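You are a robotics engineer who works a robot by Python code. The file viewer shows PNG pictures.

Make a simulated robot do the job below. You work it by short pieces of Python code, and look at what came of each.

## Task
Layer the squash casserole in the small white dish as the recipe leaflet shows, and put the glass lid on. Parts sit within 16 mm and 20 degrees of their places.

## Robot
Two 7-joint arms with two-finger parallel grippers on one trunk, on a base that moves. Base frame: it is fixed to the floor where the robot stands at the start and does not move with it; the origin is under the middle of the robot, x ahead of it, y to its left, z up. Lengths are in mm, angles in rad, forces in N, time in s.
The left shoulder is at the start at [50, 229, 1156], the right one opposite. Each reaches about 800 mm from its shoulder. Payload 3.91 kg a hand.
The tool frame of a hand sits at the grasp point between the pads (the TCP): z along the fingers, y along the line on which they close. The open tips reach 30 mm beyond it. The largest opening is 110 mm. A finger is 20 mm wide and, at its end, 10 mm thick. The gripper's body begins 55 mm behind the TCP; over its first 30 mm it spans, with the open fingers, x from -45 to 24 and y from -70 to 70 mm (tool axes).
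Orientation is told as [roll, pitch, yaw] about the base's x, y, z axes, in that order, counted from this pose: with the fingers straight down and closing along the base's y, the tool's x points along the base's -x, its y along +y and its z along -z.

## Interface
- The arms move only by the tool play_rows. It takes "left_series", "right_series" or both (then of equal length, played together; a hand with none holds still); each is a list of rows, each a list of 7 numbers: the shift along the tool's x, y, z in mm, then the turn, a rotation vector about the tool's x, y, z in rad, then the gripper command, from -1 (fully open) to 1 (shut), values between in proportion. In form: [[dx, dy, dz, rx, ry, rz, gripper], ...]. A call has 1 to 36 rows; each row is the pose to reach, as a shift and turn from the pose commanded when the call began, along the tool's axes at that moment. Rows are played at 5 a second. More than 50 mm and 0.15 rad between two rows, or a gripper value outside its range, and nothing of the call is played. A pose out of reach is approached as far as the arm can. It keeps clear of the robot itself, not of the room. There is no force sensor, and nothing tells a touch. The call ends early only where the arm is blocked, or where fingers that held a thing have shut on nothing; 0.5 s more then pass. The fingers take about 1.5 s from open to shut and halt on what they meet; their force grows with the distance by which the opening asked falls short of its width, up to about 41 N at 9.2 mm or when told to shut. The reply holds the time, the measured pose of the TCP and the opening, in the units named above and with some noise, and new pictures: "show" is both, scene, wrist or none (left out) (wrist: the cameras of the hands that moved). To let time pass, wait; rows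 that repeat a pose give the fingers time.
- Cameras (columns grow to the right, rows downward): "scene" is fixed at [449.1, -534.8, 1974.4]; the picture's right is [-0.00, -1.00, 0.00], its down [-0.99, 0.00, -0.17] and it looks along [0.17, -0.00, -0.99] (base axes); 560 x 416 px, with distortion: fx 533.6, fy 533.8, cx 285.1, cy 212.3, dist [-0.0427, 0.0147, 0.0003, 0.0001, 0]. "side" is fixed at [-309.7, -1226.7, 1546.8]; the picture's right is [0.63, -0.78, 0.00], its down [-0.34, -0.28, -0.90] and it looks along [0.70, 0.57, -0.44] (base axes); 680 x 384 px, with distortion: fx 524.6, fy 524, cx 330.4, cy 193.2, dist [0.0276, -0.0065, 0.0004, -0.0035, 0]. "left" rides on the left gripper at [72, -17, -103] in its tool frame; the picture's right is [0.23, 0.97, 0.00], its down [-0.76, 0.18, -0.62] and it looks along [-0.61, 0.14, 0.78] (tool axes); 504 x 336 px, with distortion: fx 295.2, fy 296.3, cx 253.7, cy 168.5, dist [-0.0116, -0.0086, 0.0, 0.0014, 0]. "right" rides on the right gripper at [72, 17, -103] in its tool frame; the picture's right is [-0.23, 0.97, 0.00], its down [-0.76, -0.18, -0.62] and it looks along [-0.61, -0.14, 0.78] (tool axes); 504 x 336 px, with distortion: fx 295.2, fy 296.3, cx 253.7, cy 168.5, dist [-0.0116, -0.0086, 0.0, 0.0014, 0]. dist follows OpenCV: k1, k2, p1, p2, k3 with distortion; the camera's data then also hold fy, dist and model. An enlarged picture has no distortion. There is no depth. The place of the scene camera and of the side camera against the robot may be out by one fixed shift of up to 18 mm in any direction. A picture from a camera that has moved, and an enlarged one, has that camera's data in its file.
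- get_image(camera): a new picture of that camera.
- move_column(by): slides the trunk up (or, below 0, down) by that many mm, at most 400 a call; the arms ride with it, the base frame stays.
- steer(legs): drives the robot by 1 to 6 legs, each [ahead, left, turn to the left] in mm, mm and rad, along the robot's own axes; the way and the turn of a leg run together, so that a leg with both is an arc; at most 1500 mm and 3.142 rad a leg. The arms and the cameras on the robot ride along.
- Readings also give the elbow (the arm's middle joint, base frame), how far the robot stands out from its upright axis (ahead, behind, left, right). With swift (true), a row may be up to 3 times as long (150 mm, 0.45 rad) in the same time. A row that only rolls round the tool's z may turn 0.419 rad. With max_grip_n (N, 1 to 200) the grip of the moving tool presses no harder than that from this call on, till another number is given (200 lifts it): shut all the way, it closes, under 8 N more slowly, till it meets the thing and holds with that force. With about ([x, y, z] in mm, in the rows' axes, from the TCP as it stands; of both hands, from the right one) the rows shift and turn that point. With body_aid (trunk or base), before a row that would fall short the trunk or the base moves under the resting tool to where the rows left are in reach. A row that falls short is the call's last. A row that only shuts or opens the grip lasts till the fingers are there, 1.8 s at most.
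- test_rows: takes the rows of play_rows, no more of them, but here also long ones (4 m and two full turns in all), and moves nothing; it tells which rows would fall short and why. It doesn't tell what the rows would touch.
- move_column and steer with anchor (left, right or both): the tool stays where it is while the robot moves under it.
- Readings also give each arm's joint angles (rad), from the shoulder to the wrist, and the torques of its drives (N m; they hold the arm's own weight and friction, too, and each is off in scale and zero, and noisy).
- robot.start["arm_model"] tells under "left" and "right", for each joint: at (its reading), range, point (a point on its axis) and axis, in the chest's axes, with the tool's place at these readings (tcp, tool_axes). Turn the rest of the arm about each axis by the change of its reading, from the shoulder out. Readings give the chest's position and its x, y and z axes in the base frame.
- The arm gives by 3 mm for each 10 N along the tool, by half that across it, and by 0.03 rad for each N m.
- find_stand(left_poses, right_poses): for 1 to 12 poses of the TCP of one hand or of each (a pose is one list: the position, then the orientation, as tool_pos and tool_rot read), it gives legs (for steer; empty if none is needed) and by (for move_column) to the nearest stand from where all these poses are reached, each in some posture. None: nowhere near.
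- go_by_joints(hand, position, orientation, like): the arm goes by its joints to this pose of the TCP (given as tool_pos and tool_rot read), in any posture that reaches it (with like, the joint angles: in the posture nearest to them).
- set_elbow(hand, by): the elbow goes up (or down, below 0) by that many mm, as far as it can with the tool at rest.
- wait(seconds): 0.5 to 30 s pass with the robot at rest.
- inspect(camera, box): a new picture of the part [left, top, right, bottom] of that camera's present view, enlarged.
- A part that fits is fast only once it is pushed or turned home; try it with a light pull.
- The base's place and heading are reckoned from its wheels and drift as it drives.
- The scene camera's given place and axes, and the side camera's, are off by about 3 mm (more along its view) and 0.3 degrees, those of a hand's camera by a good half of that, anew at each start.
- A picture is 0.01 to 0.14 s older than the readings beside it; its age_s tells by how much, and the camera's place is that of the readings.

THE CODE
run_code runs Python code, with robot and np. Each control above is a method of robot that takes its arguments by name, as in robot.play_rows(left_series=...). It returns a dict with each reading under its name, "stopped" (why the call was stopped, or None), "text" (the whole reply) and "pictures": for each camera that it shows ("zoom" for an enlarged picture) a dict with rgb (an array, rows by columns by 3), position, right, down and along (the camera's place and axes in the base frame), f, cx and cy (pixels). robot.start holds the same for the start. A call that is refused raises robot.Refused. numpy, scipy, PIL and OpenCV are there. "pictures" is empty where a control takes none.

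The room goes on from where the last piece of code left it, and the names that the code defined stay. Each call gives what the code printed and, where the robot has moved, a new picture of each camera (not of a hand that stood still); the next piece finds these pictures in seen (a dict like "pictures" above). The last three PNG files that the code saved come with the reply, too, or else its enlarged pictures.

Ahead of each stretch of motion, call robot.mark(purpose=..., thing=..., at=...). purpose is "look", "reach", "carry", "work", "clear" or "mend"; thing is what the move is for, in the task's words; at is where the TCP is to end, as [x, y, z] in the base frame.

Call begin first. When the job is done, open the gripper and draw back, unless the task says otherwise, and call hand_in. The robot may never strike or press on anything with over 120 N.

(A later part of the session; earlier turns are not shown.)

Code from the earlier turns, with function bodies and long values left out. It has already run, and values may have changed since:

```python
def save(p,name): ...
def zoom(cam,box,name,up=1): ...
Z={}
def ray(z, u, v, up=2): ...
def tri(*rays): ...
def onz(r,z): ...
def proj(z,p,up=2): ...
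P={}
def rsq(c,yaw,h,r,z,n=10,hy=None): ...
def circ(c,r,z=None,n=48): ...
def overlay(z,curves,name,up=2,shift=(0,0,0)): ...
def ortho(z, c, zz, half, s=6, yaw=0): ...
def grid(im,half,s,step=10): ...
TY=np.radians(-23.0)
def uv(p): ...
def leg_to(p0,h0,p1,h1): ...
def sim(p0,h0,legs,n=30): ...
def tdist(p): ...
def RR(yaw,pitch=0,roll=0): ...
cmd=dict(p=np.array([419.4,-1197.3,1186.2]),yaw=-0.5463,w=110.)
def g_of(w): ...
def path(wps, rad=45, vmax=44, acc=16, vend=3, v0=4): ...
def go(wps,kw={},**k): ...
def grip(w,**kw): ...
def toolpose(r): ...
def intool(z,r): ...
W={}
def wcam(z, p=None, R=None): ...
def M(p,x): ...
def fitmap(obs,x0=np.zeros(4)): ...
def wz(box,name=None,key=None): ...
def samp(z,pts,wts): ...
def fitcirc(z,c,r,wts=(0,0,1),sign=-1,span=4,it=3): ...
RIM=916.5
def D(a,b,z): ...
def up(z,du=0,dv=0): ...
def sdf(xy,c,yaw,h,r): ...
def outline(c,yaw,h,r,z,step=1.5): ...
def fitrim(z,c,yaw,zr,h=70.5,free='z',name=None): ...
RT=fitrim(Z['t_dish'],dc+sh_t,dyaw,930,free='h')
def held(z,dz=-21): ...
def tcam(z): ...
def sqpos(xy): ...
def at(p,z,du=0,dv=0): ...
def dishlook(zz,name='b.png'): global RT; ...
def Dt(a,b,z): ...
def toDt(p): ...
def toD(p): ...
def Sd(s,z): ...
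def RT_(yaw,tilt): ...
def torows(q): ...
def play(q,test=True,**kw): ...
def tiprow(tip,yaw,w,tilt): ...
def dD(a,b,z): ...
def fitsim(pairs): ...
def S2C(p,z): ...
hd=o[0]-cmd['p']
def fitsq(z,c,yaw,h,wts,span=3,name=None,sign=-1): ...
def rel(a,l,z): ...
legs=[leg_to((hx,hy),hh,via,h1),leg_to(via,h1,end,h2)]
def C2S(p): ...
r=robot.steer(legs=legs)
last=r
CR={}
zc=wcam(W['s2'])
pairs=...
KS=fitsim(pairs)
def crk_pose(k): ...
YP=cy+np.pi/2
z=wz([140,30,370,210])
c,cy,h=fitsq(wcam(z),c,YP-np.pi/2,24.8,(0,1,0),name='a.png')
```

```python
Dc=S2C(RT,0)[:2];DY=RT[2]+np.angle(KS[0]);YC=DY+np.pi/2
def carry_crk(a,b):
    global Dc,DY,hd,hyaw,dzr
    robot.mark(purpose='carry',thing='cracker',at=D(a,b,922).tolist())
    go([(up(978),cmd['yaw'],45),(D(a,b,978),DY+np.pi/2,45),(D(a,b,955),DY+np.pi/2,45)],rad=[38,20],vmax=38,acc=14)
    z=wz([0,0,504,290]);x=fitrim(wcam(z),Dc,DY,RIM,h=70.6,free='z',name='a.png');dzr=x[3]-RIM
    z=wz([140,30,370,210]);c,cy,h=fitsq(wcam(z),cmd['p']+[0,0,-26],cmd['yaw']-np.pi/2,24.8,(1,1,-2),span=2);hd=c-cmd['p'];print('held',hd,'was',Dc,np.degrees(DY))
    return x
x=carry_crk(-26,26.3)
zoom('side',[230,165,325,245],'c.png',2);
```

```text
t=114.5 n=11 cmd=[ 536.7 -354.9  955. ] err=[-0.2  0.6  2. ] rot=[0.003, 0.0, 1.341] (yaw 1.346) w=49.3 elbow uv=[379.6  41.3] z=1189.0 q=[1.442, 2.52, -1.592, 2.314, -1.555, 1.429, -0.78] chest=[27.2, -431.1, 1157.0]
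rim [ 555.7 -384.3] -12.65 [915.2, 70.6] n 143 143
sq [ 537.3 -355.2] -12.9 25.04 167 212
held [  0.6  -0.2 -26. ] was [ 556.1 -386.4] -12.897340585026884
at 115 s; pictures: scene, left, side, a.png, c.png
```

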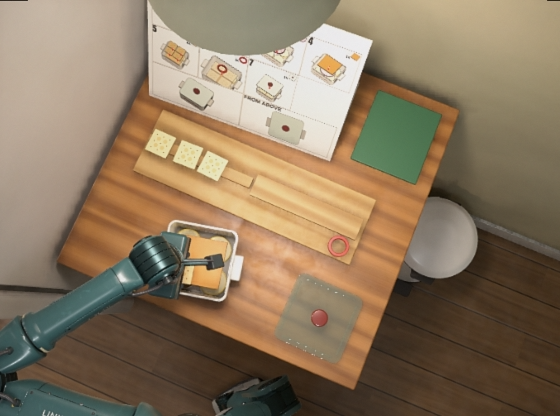

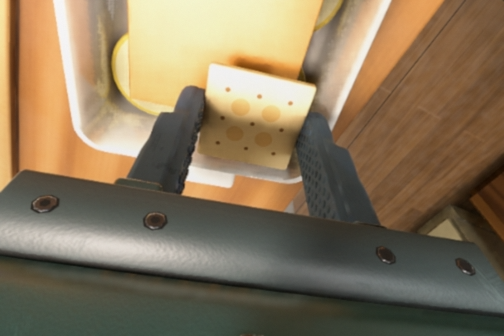

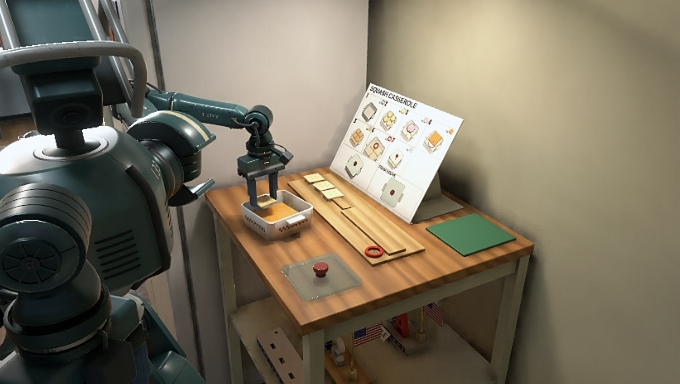

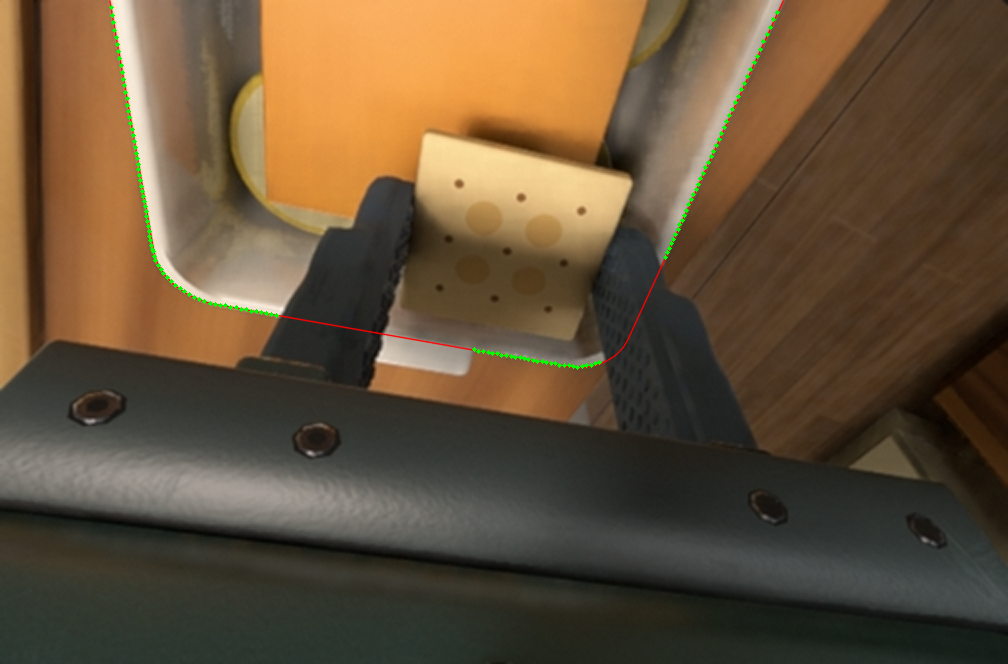

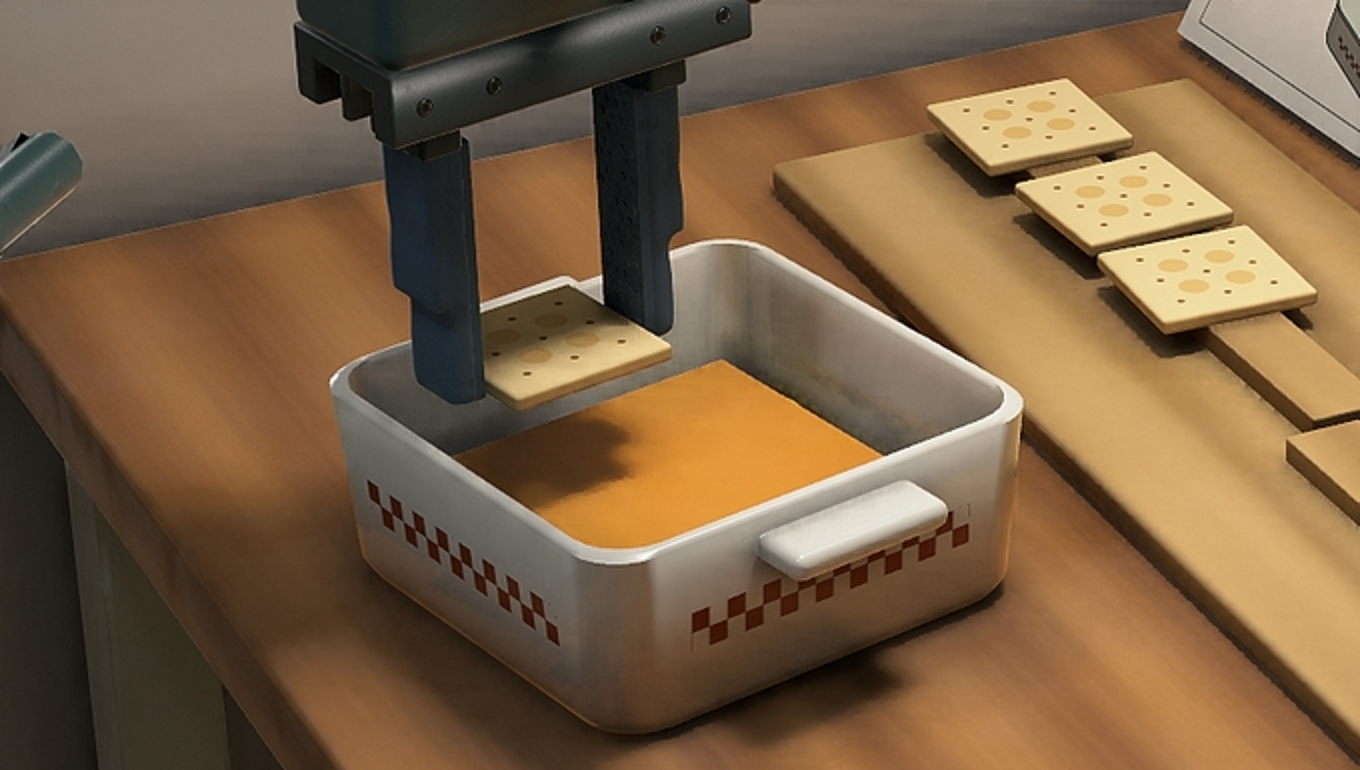

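```python
Dc=x[:2].copy();DY=np.radians(-12.75)
go([(D(-26,26.3,922)-np.r_[hd[:2],0],DY+np.pi/2,45)],vmax=14,acc=6)
z=wz([0,0,504,290]);x=fitrim(wcam(z),Dc,DY,RIM,h=70.6,free='z',name='a.png')
zoom('side',[240,180,305,230],'b.png',2)
robot.mark(purpose='clear',thing='cracker',at=up(978).tolist())
grip(53.5)
z=wz([140,30,370,210]);c,cy,h=fitsq(wcam(z),at(cmd['p'],895.5),cmd['yaw']-np.pi/2,24.8,(0,1,0),span=2,name='a.png');print(toD(c))
zoom('side',[240,180,305,230],'c.png',2);
```

```text
t=115.6 n=4 cmd=[ 535.5 -352.7  922. ] err=[ 1.3 -0.5  0.7] rot=[0.004, 0.003, 1.35] (yaw 1.348) w=49.3 elbow uv=[384.   43.1] z=1179.4 q=[1.459, 2.503, -1.721, 2.304, -1.646, 1.351, -0.763] chest=[26.7, -431.6, 1156.4]
rim [ 554.8 -383.4] -12.95 [914.76, 70.6] n 82 83
t=116.1 n=1 cmd=[ 535.5 -352.7  922. ] err=[ 0.3 -0.5  1.3] rot=[-0.001, 0.003, 1.347] (yaw 1.348) w=53.2 elbow uv=[382.3  41.6] z=1179.3 q=[1.459, 2.508, -1.721, 2.306, -1.648, 1.347, -0.764] chest=[26.7, -431.7, 1156.4]
sq [ 537.5 -352.9] -12.58 24.69 186 202
[-24.7  26.6]
at 116 s; pictures: scene, left, side, b.png, a.png, c.png
```

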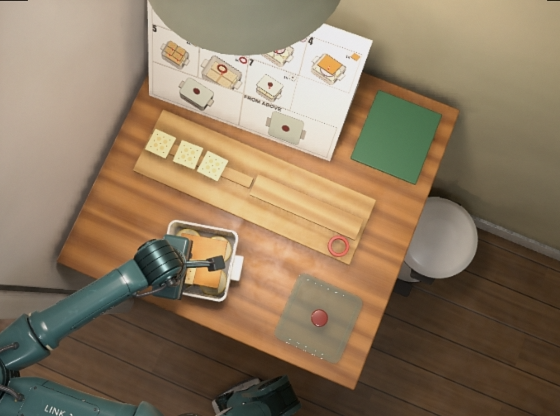

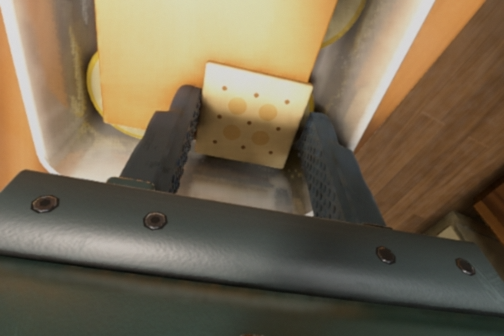

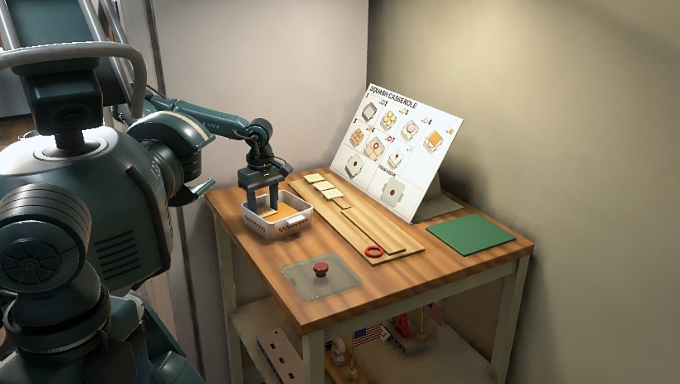

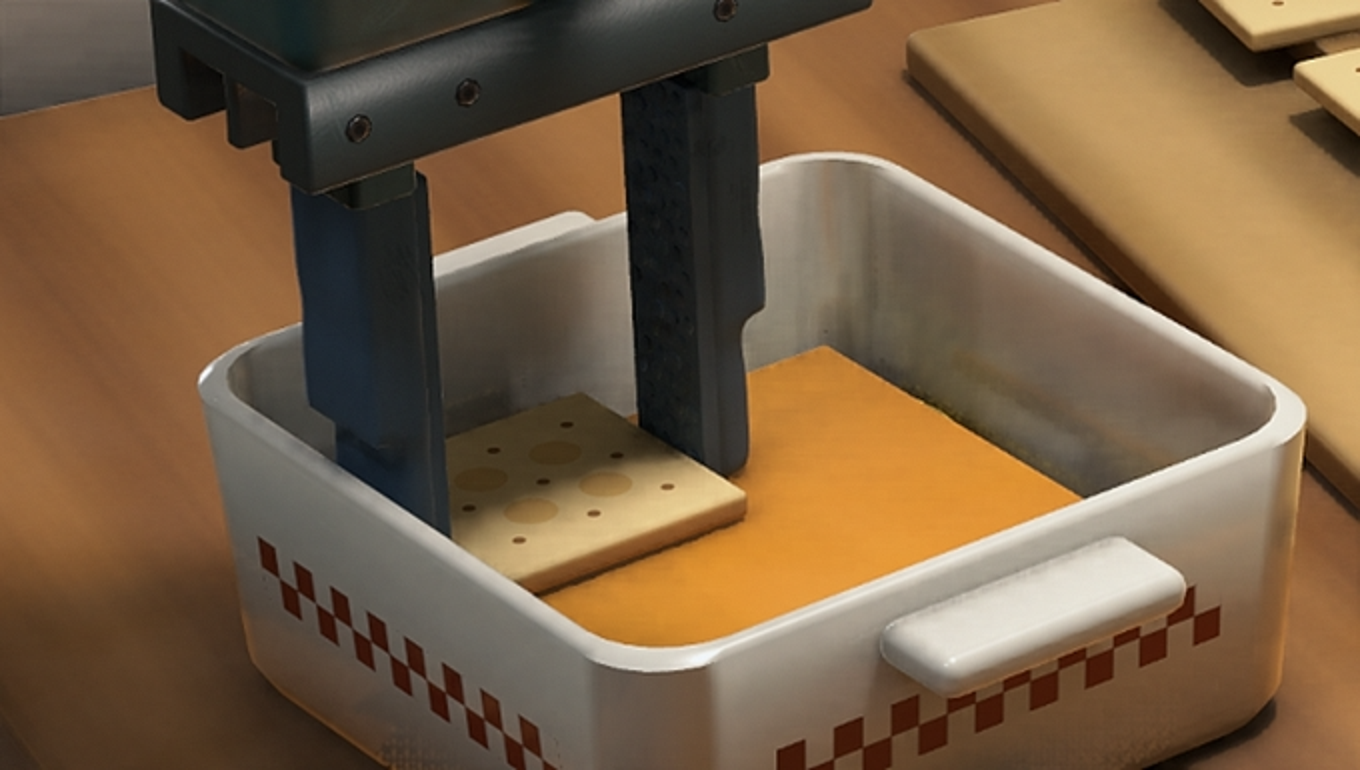

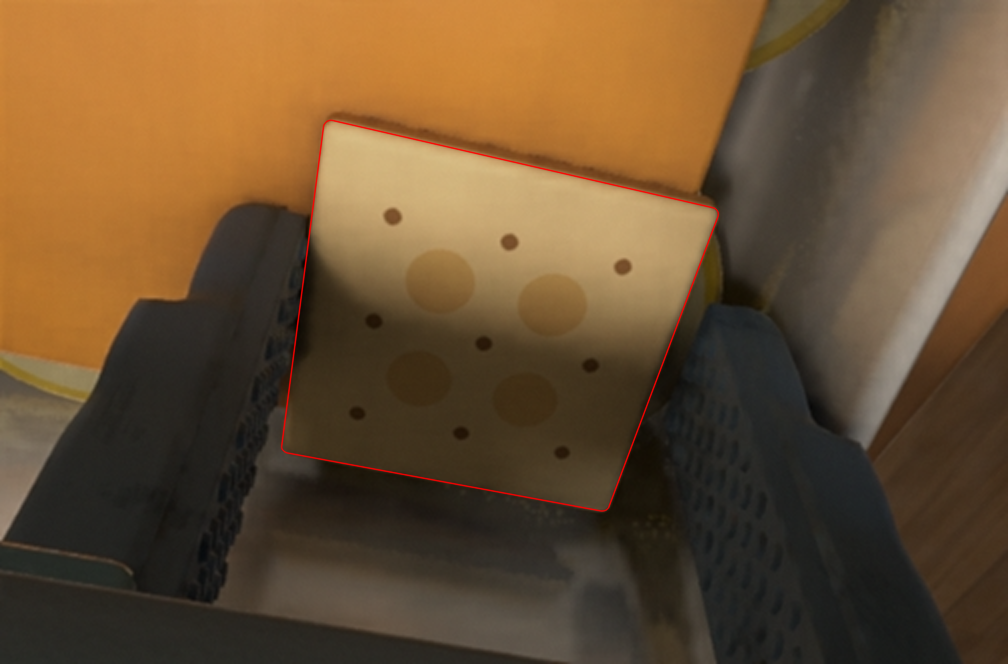

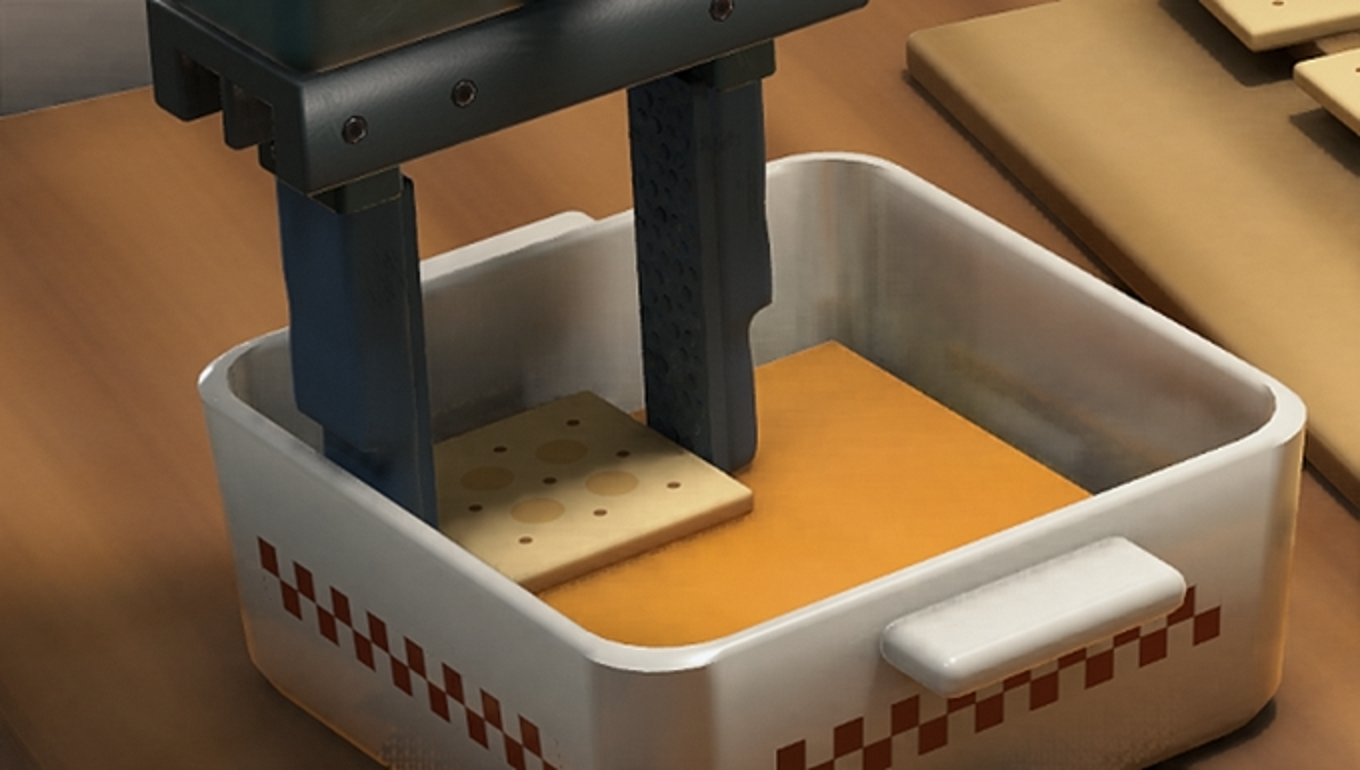

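```python
def reach_crk(k):
    global c,cy,h
    c,Y=crk_pose(k)
    robot.mark(purpose='reach',thing='cracker',at=at(c,907.5).tolist())
    go([(up(980),cmd['yaw'],cmd['w']),(at(c,975,-15,0),Y,62),(at(c,928),Y,62)],rad=[35,40],vmax=42)
    z=wz([140,30,370,190]);c,cy,h=fitsq(wcam(z),c,Y-np.pi/2,24.8,(0,1,0),span=4,name='a.png');print(c-cmd['p'],np.degrees(Y)-90)
reach_crk('c3')
zt=dishlook(909.5);o=fitsq(zt,Dt(-24,26,909.5),RT[2],24.8,(0,1,0));print(toDt(o[0]))
```

```text
t=118.8 n=11 cmd=[ 753.8 -414.9  928. ] err=[-0.2 -1.2  0.6] rot=[-0.001, -0.004, 1.071] (yaw 1.066) w=60.5 elbow uv=[571.1 -10.4] z=1166.6 q=[1.405, 1.874, -1.597, 1.384, -1.491, 1.4, -1.339] chest=[26.9, -431.6, 1156.8]
sq [ 754.  -415.2] -29.36 24.65 226 226
[  0.2  -0.3 -46.6] -28.911372624280098
rim [ 532.2 -362.5] -10.87 [930.0, 70.6] n 292 294
sq [ 514.1 -331.6] -10.36 24.63 237 237
[-23.5  26.9]
at 119 s; pictures: scene, left, side, a.png, b.png
```

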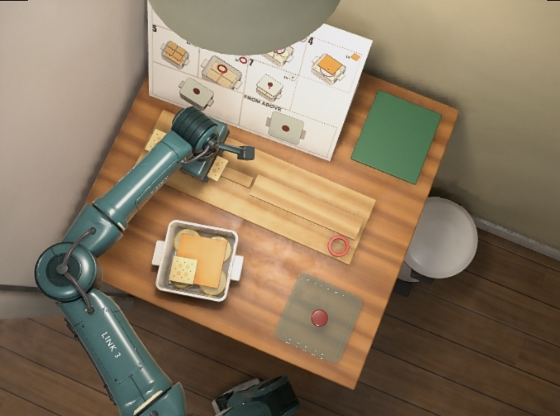

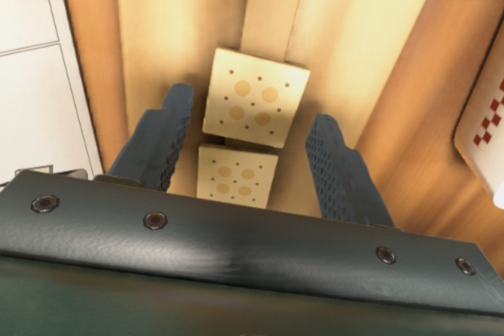

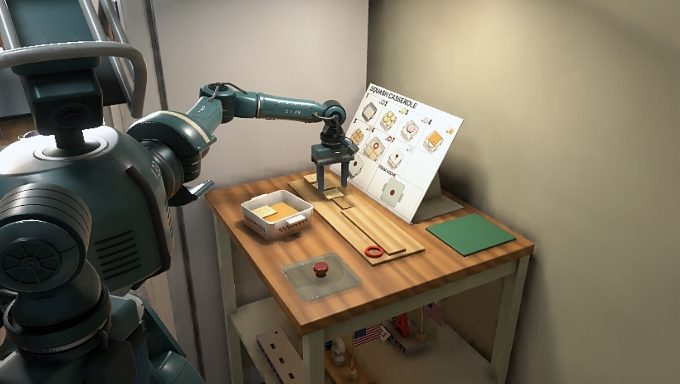

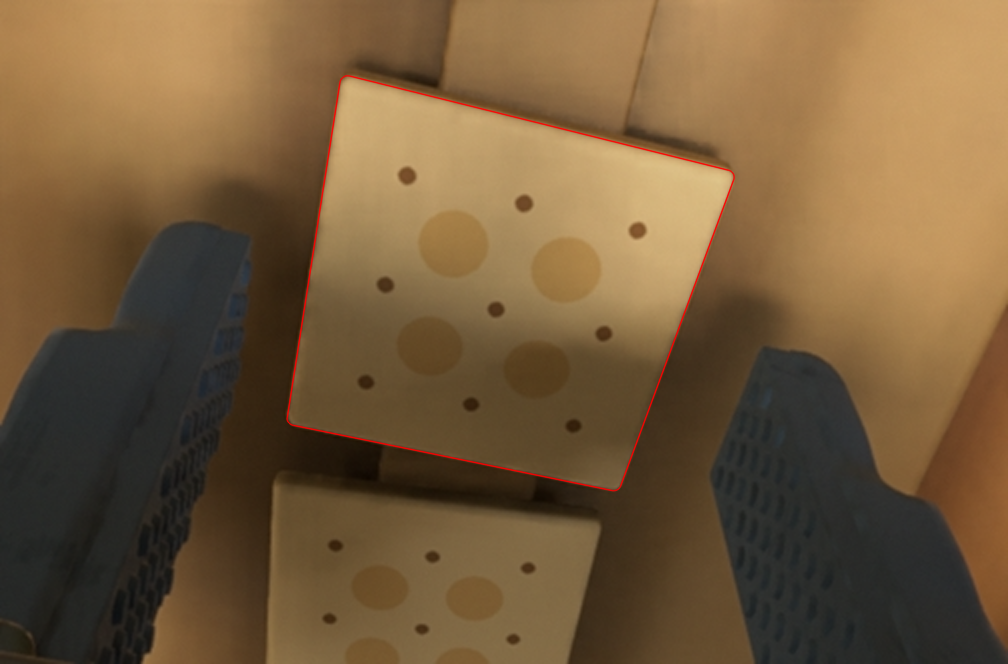

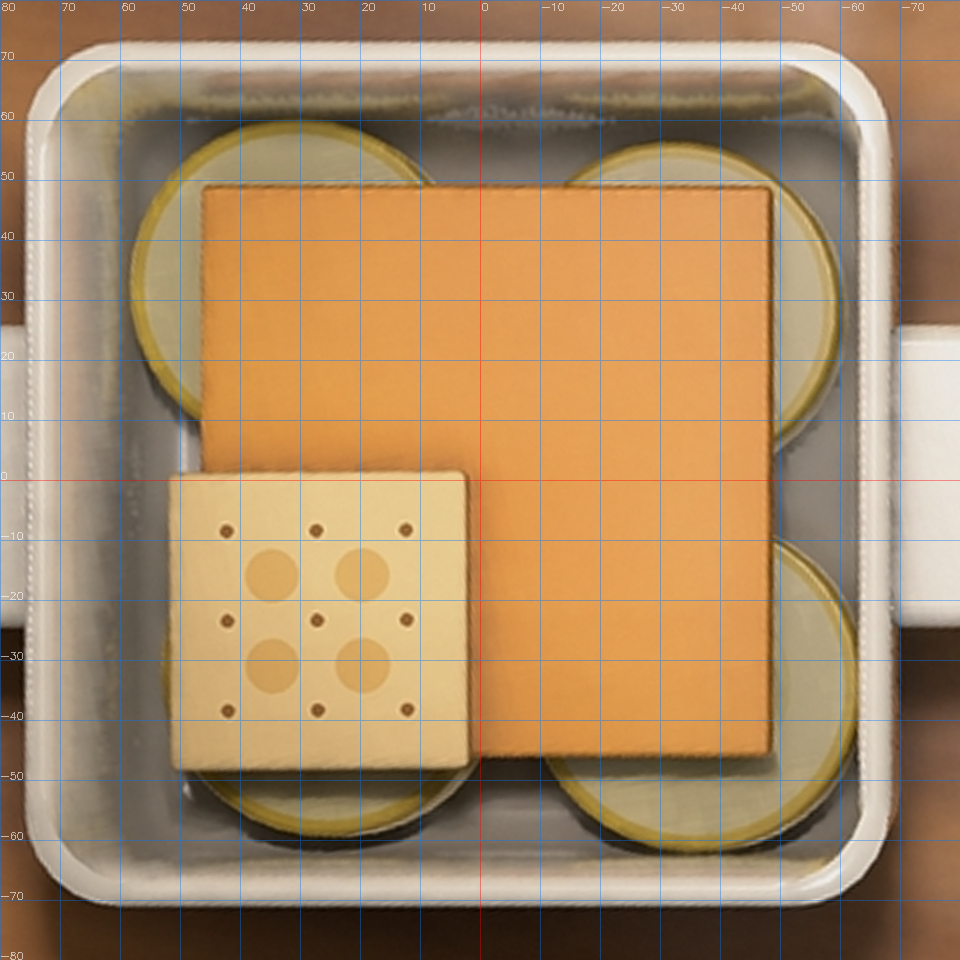

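```python
def grip_crk(zz=908):
    go([(at(c,zz),cy+np.pi/2,60)])
    grip(45);assert 47.5<last['left_grip_width']<51
    z=wz([140,30,370,210]);o=fitsq(wcam(z),c,cy,24.8,(0,1,0));print(o[0]-cmd['p'])
    u=proj(robot.start['pictures']['side'],[*C2S(c),895],1);zoom('side',[int(u[0]-32),int(u[1]-28),int(u[0]+32),int(u[1]+17)],'b.png',1.5)
grip_crk()
Dc=np.array([555.0,-384.2])
x=carry_crk(-25.8,-26.3)
```

```text
t=119.9 n=3 cmd=[ 754.  -415.2  908. ] err=[ 0.7 -1.2  1.2] rot=[0.0, -0.005, 1.062] (yaw 1.058) w=60.5 elbow uv=[573.9 -15.4] z=1165.4 q=[1.388, 1.855, -1.649, 1.368, -1.471, 1.333, -1.351] chest=[26.9, -431.6, 1156.8]
t=121.0 n=1 cmd=[ 754.  -415.2  908. ] err=[ 0.7 -1.2  1.1] rot=[0.0, -0.005, 1.062] (yaw 1.058) w=49.2 elbow uv=[573.9 -15.4] z=1165.4 q=[1.388, 1.855, -1.649, 1.368, -1.471, 1.333, -1.351] chest=[26.9, -431.6, 1156.8]
sq [ 754.5 -415.2] -29.24 24.62 189 199
[  0.5   0.  -26.6]
t=123.9 n=12 cmd=[ 524.  -404.2  955. ] err=[ 0.9 -0.5  1.2] rot=[0.001, -0.001, 1.345] (yaw 1.348) w=48.9 elbow uv=[427.4  41.7] z=1188.7 q=[1.428, 2.37, -1.562, 2.375, -1.564, 1.435, -0.562] chest=[26.9, -431.6, 1156.9]
rim [ 553.8 -384.9] -12.87 [914.77, 70.6] n 127 141
sq [ 524.8 -404.5] -12.53 24.69 135 171
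held [  0.8  -0.4 -26. ] was [ 555.  -384.2] -12.75
at 124 s; pictures: scene, left, side, b.png, a.png
```

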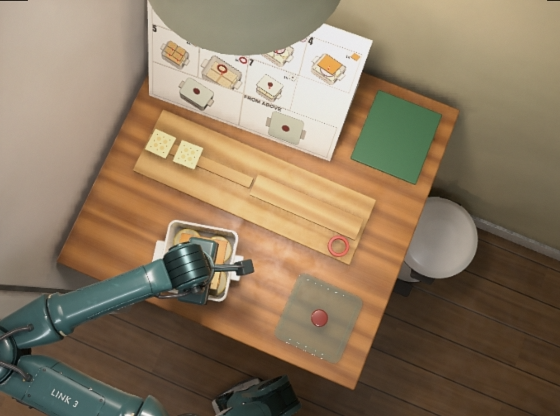

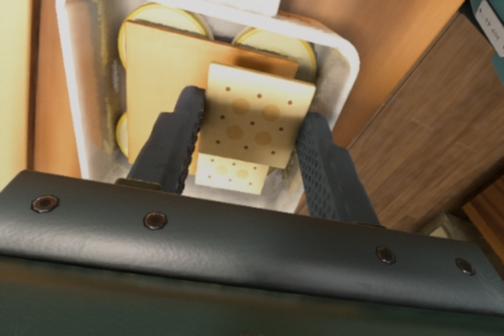

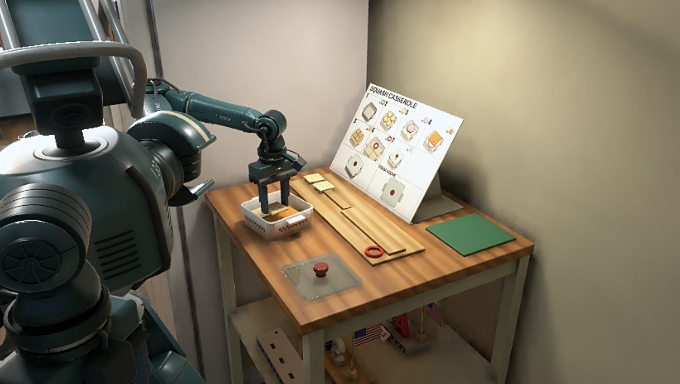

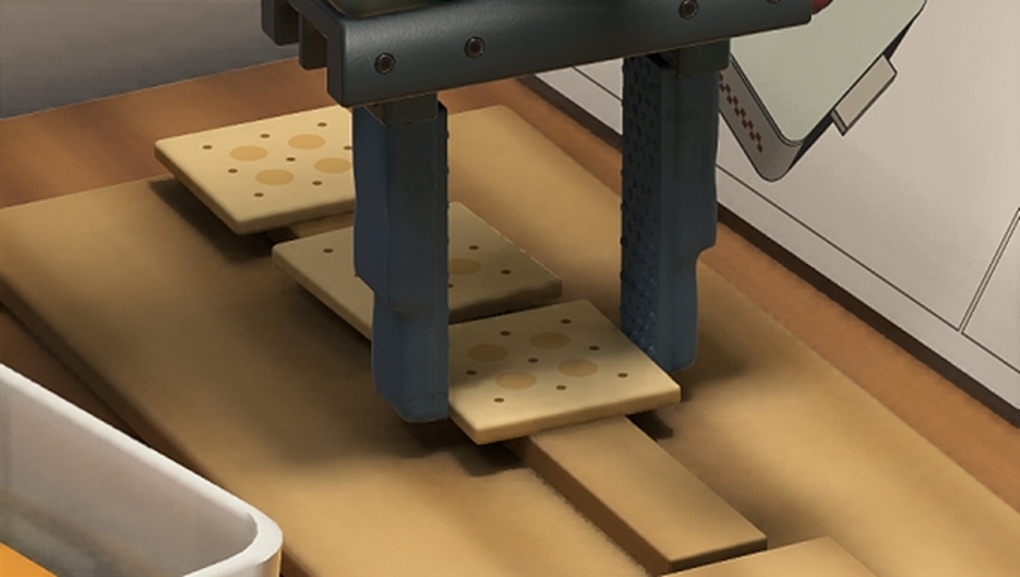

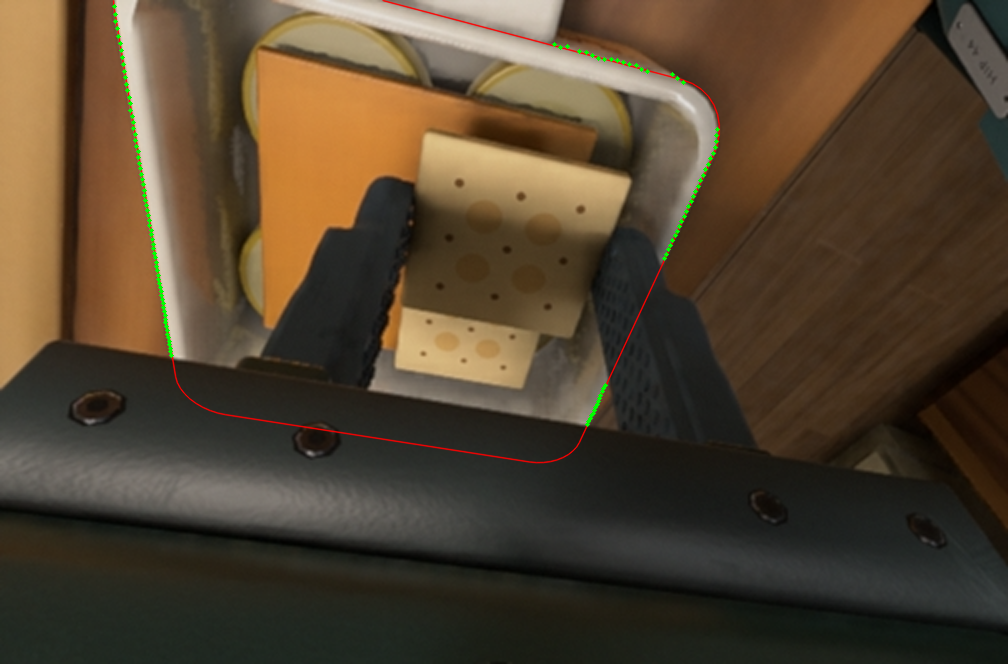

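```python
Dc=np.array([554.0,-384.6]);hd=np.array([0.5,0,0])
go([(D(-25.7,-26,923.3)-hd,DY+np.pi/2,45)],vmax=14,acc=6)
robot.mark(purpose='clear',thing='cracker',at=up(978).tolist())
grip(53.5)
z=wz([140,30,370,210]);o=fitsq(wcam(z),at(cmd['p'],895.5),cmd['yaw']-np.pi/2,24.8,(0,1,0),span=2);print(toD(o[0]))
zoom('side',[240,180,305,230],'c.png',1.5)
assert abs(o[2]-24.7)<0.5 and np.linalg.norm(toD(o[0])-[-25.7,-26])<3
reach_crk('c2')
zt=dishlook(909.5)
for a,b in((-24,26),(-25,-26)): o=fitsq(zt,Dt(a,b,909.5),RT[2],24.8,(0,1,0),span=2.5);print(toDt(o[0]))
```

```text
t=125.0 n=4 cmd=[ 522.7 -404.3  923.3] err=[0.8 0.1 1.3] rot=[0.001, -0.001, 1.345] (yaw 1.348) w=48.9 elbow uv=[431.4  36. ] z=1181.8 q=[1.431, 2.347, -1.695, 2.368, -1.663, 1.344, -0.543] chest=[27.1, -432.0, 1156.5]
t=125.6 n=1 cmd=[ 522.7 -404.3  923.3] err=[0.8 0.1 1.2] rot=[0.001, -0.001, 1.345] (yaw 1.348) w=53.4 elbow uv=[431.4  36. ] z=1181.8 q=[1.429, 2.347, -1.695, 2.368, -1.663, 1.344, -0.543] chest=[27.2, -432.0, 1156.4]
sq [ 523.2 -403.4] -12.6 24.87 192 195
[-25.9 -25.1]
t=128.2 n=11 cmd=[ 780.2 -363.9  928. ] err=[ 0.6 -0.2  0.3] rot=[0.0, -0.001, 1.16] (yaw 1.157) w=60.3 elbow uv=[567.6  -7.1] z=1168.4 q=[1.417, 1.888, -1.627, 1.213, -1.456, 1.398, -1.438] chest=[27.3, -432.0, 1156.0]
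sq [ 779.8 -363. ] -24.03 24.78 230 230
[ -0.3   0.8 -46.6] -23.70125622251112
rim [ 532.2 -362.5] -10.87 [930.0, 70.6] n 292 294
sq [ 514.2 -331.6] -10.36 24.63 237 237
[-23.5  26.9]
sq [ 502.3 -382.7] -10.63 24.61 237 237
[-25.5 -25.5]
at 128 s; pictures: scene, left, side, c.png, a.png, b.png
```

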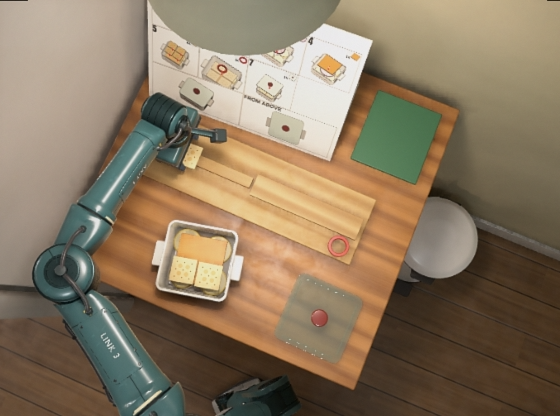

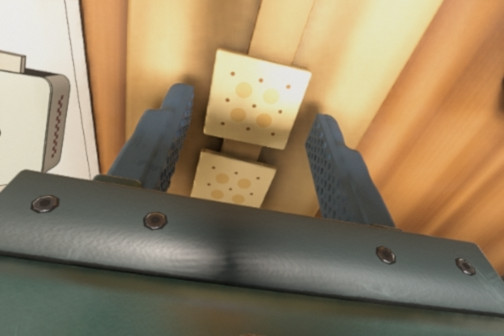

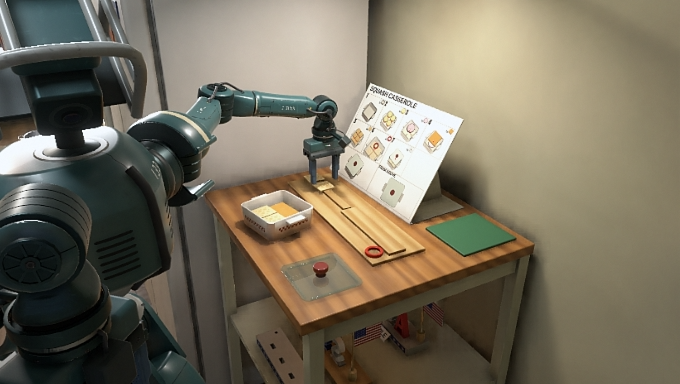

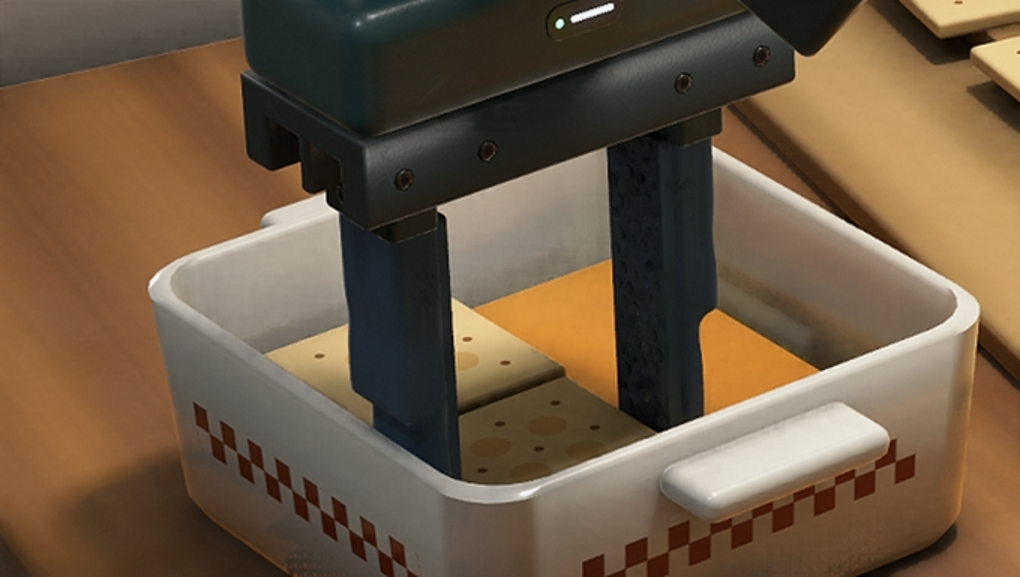

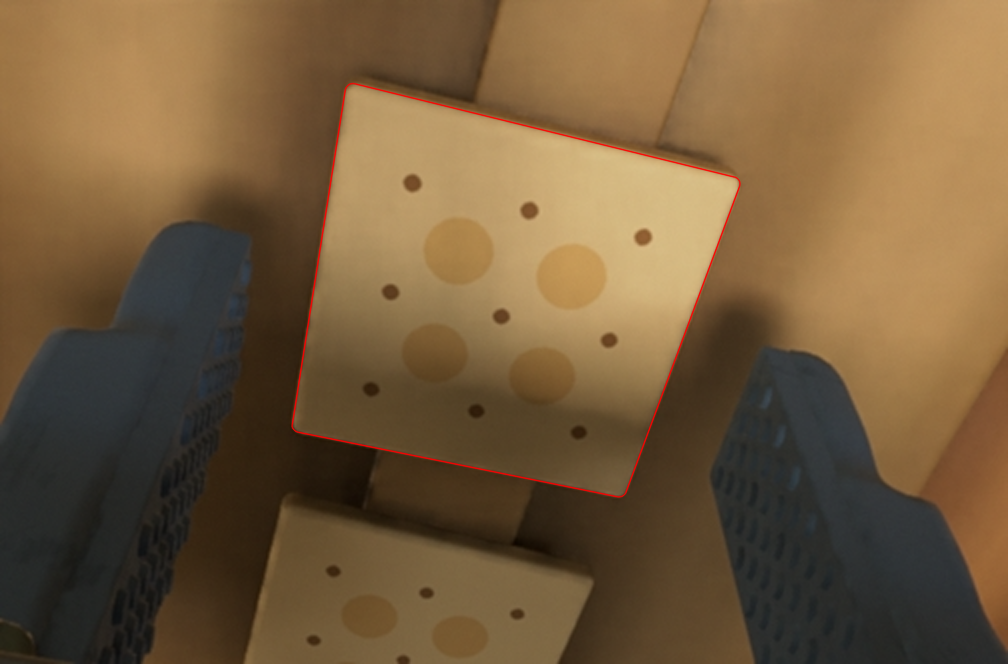

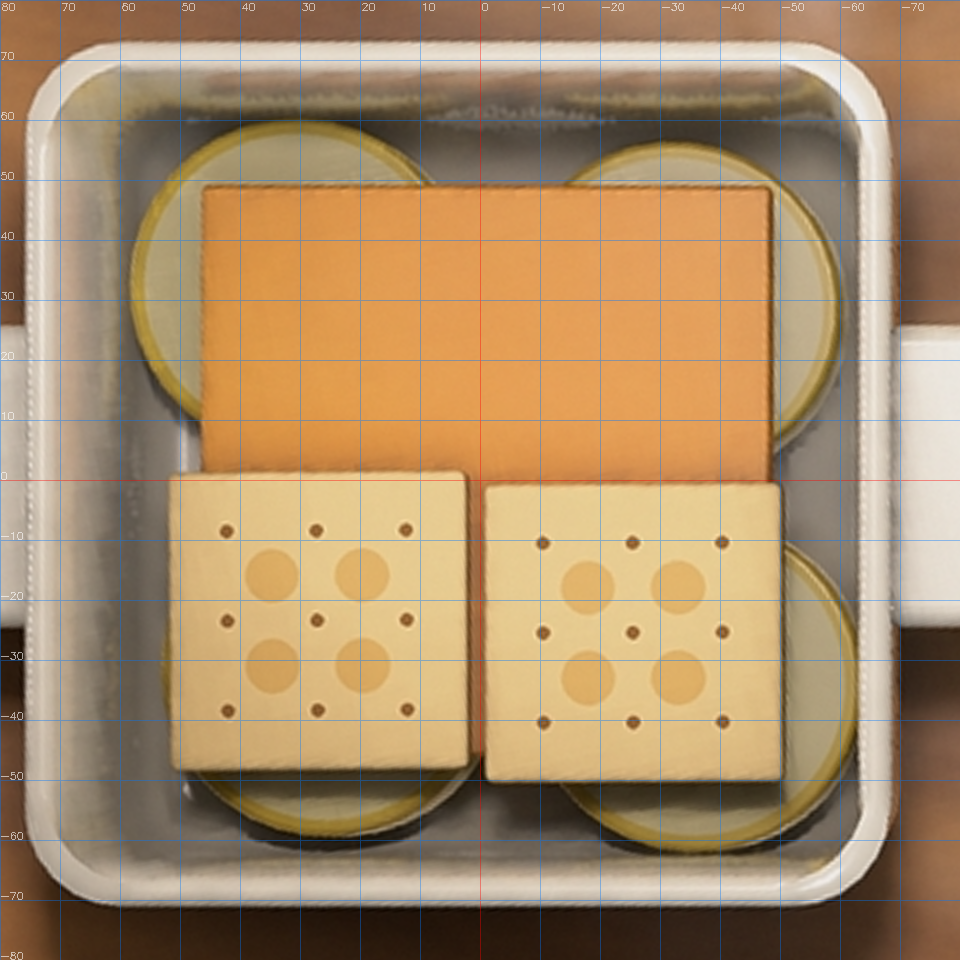

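```python
grip_crk(908.3)
x=carry_crk(28,26.7)
assert np.linalg.norm(x[:2]-Dc)<4
Dc=x[:2].copy();hd=np.array([0.5,0,0])
go([(D(27.8,26.7,927.8)-hd,DY+np.pi/2+0.005,45)],vmax=12,acc=6)
z=wz([100,20,420,220],'a.png','k3');zt=dishlook(914,'b.png');zoom('side',[250,175,315,225],'c.png',2);
```

```text
t=129.1 n=2 cmd=[ 779.8 -363.   908.3] err=[ 0.3 -0.9  0.2] rot=[-0.002, 0.0, 1.151] (yaw 1.151) w=60.3 elbow uv=[566.   -9.6] z=1166.2 q=[1.407, 1.88, -1.689, 1.208, -1.426, 1.332, -1.452] chest=[27.2, -432.0, 1156.0]
t=130.2 n=1 cmd=[ 779.8 -363.   908.3] err=[ 0.5 -1.   0.1] rot=[-0.002, 0.0, 1.151] (yaw 1.151) w=49.5 elbow uv=[566.   -9.6] z=1166.2 q=[1.407, 1.88, -1.689, 1.208, -1.426, 1.332, -1.452] chest=[27.3, -432.0, 1156.0]
sq [ 780.1 -363.4] -23.97 24.75 196 218
[  0.3  -0.3 -26.9]
t=132.6 n=10 cmd=[ 587.2 -364.7  955. ] err=[ 0.4  0.1 -0.5] rot=[0.004, -0.001, 1.353] (yaw 1.348) w=49.2 elbow uv=[422.3  40.4] z=1177.2 q=[1.457, 2.375, -1.58, 2.131, -1.546, 1.457, -0.808] chest=[27.2, -432.0, 1156.0]
rim [ 555. -384.] -13.16 [915.05, 70.6] n 111 111
sq [ 587.6 -365.8] -12.66 24.71 176 228
held [  0.4  -1.1 -26. ] was [ 554.  -384.6] -12.75
t=133.7 n=4 cmd=[ 587.5 -364.1  927.8] err=[ 0.8 -0.5 -0.2] rot=[0.004, -0.001, 1.353] (yaw 1.353) w=49.2 elbow uv=[428.   40.1] z=1176.8 q=[1.456, 2.361, -1.674, 2.117, -1.595, 1.374, -0.806] chest=[27.3, -432.0, 1156.0]
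rim [ 532.2 -362.4] -10.9 [930.0, 70.6] n 211 211
at 134 s; pictures: scene, left, side, a.png, b.png, c.png
```

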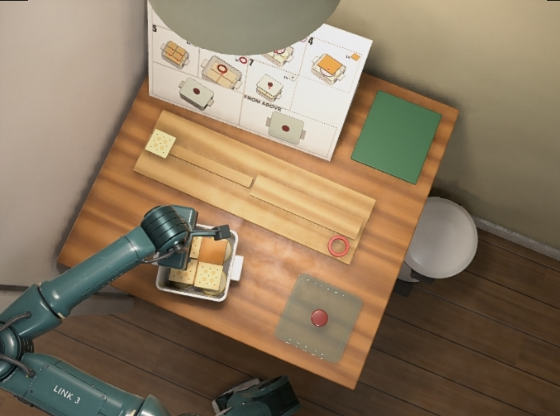

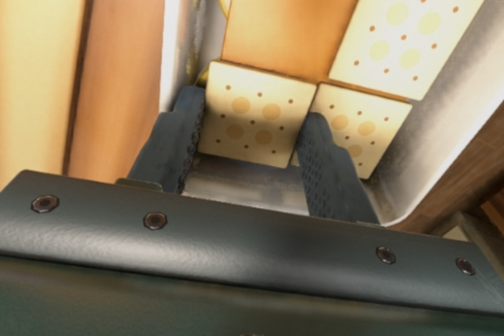

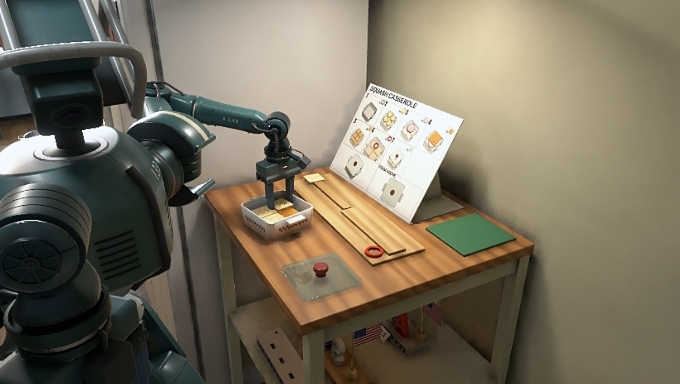

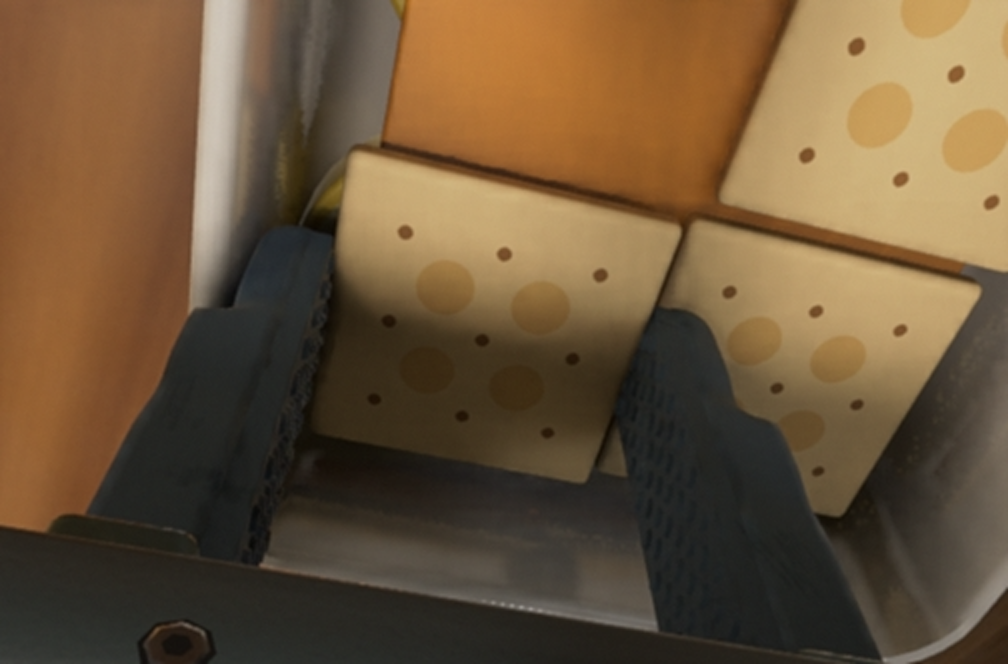

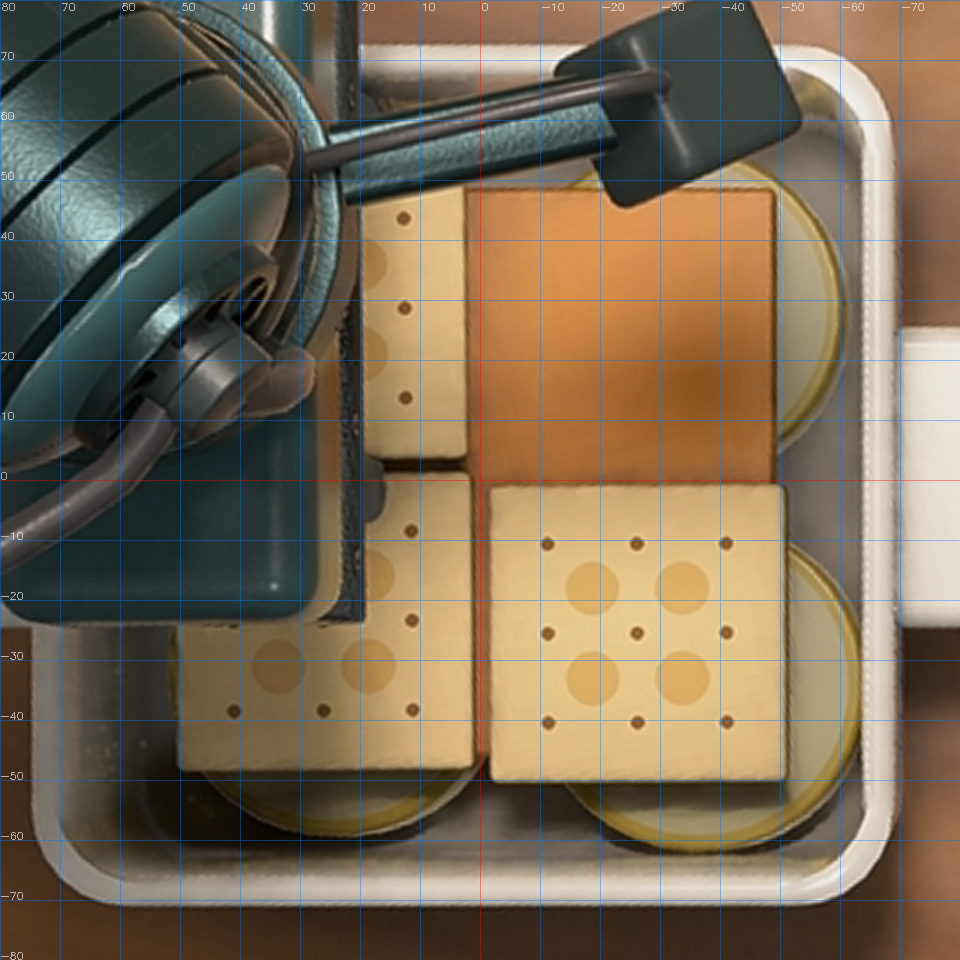

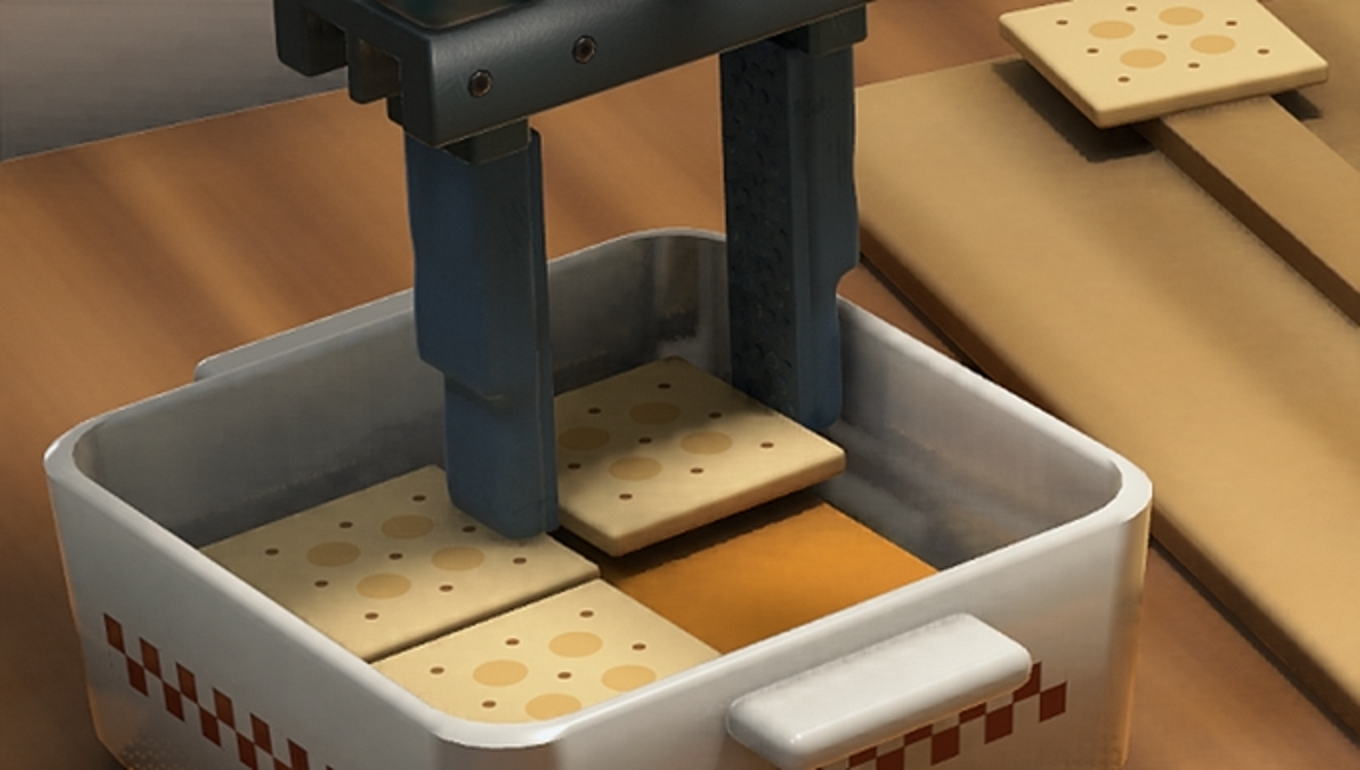

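```python
robot.mark(purpose='clear',thing='cracker',at=up(978).tolist())
grip(53)
zt=dishlook(909.5,'b.png');zoom('side',[250,175,315,225],'c.png',1.5);
```

```text
t=134.3 n=1 cmd=[ 587.5 -364.1  927.8] err=[-0.5  0.4  0.3] rot=[0.006, -0.001, 1.351] (yaw 1.353) w=53.1 elbow uv=[428.   40.1] z=1176.8 q=[1.456, 2.361, -1.674, 2.119, -1.593, 1.374, -0.806] chest=[27.0, -432.0, 1156.0]
rim [ 532.2 -362.4] -10.9 [930.0, 70.6] n 211 212
at 134 s; pictures: scene, left, side, b.png, c.png
```

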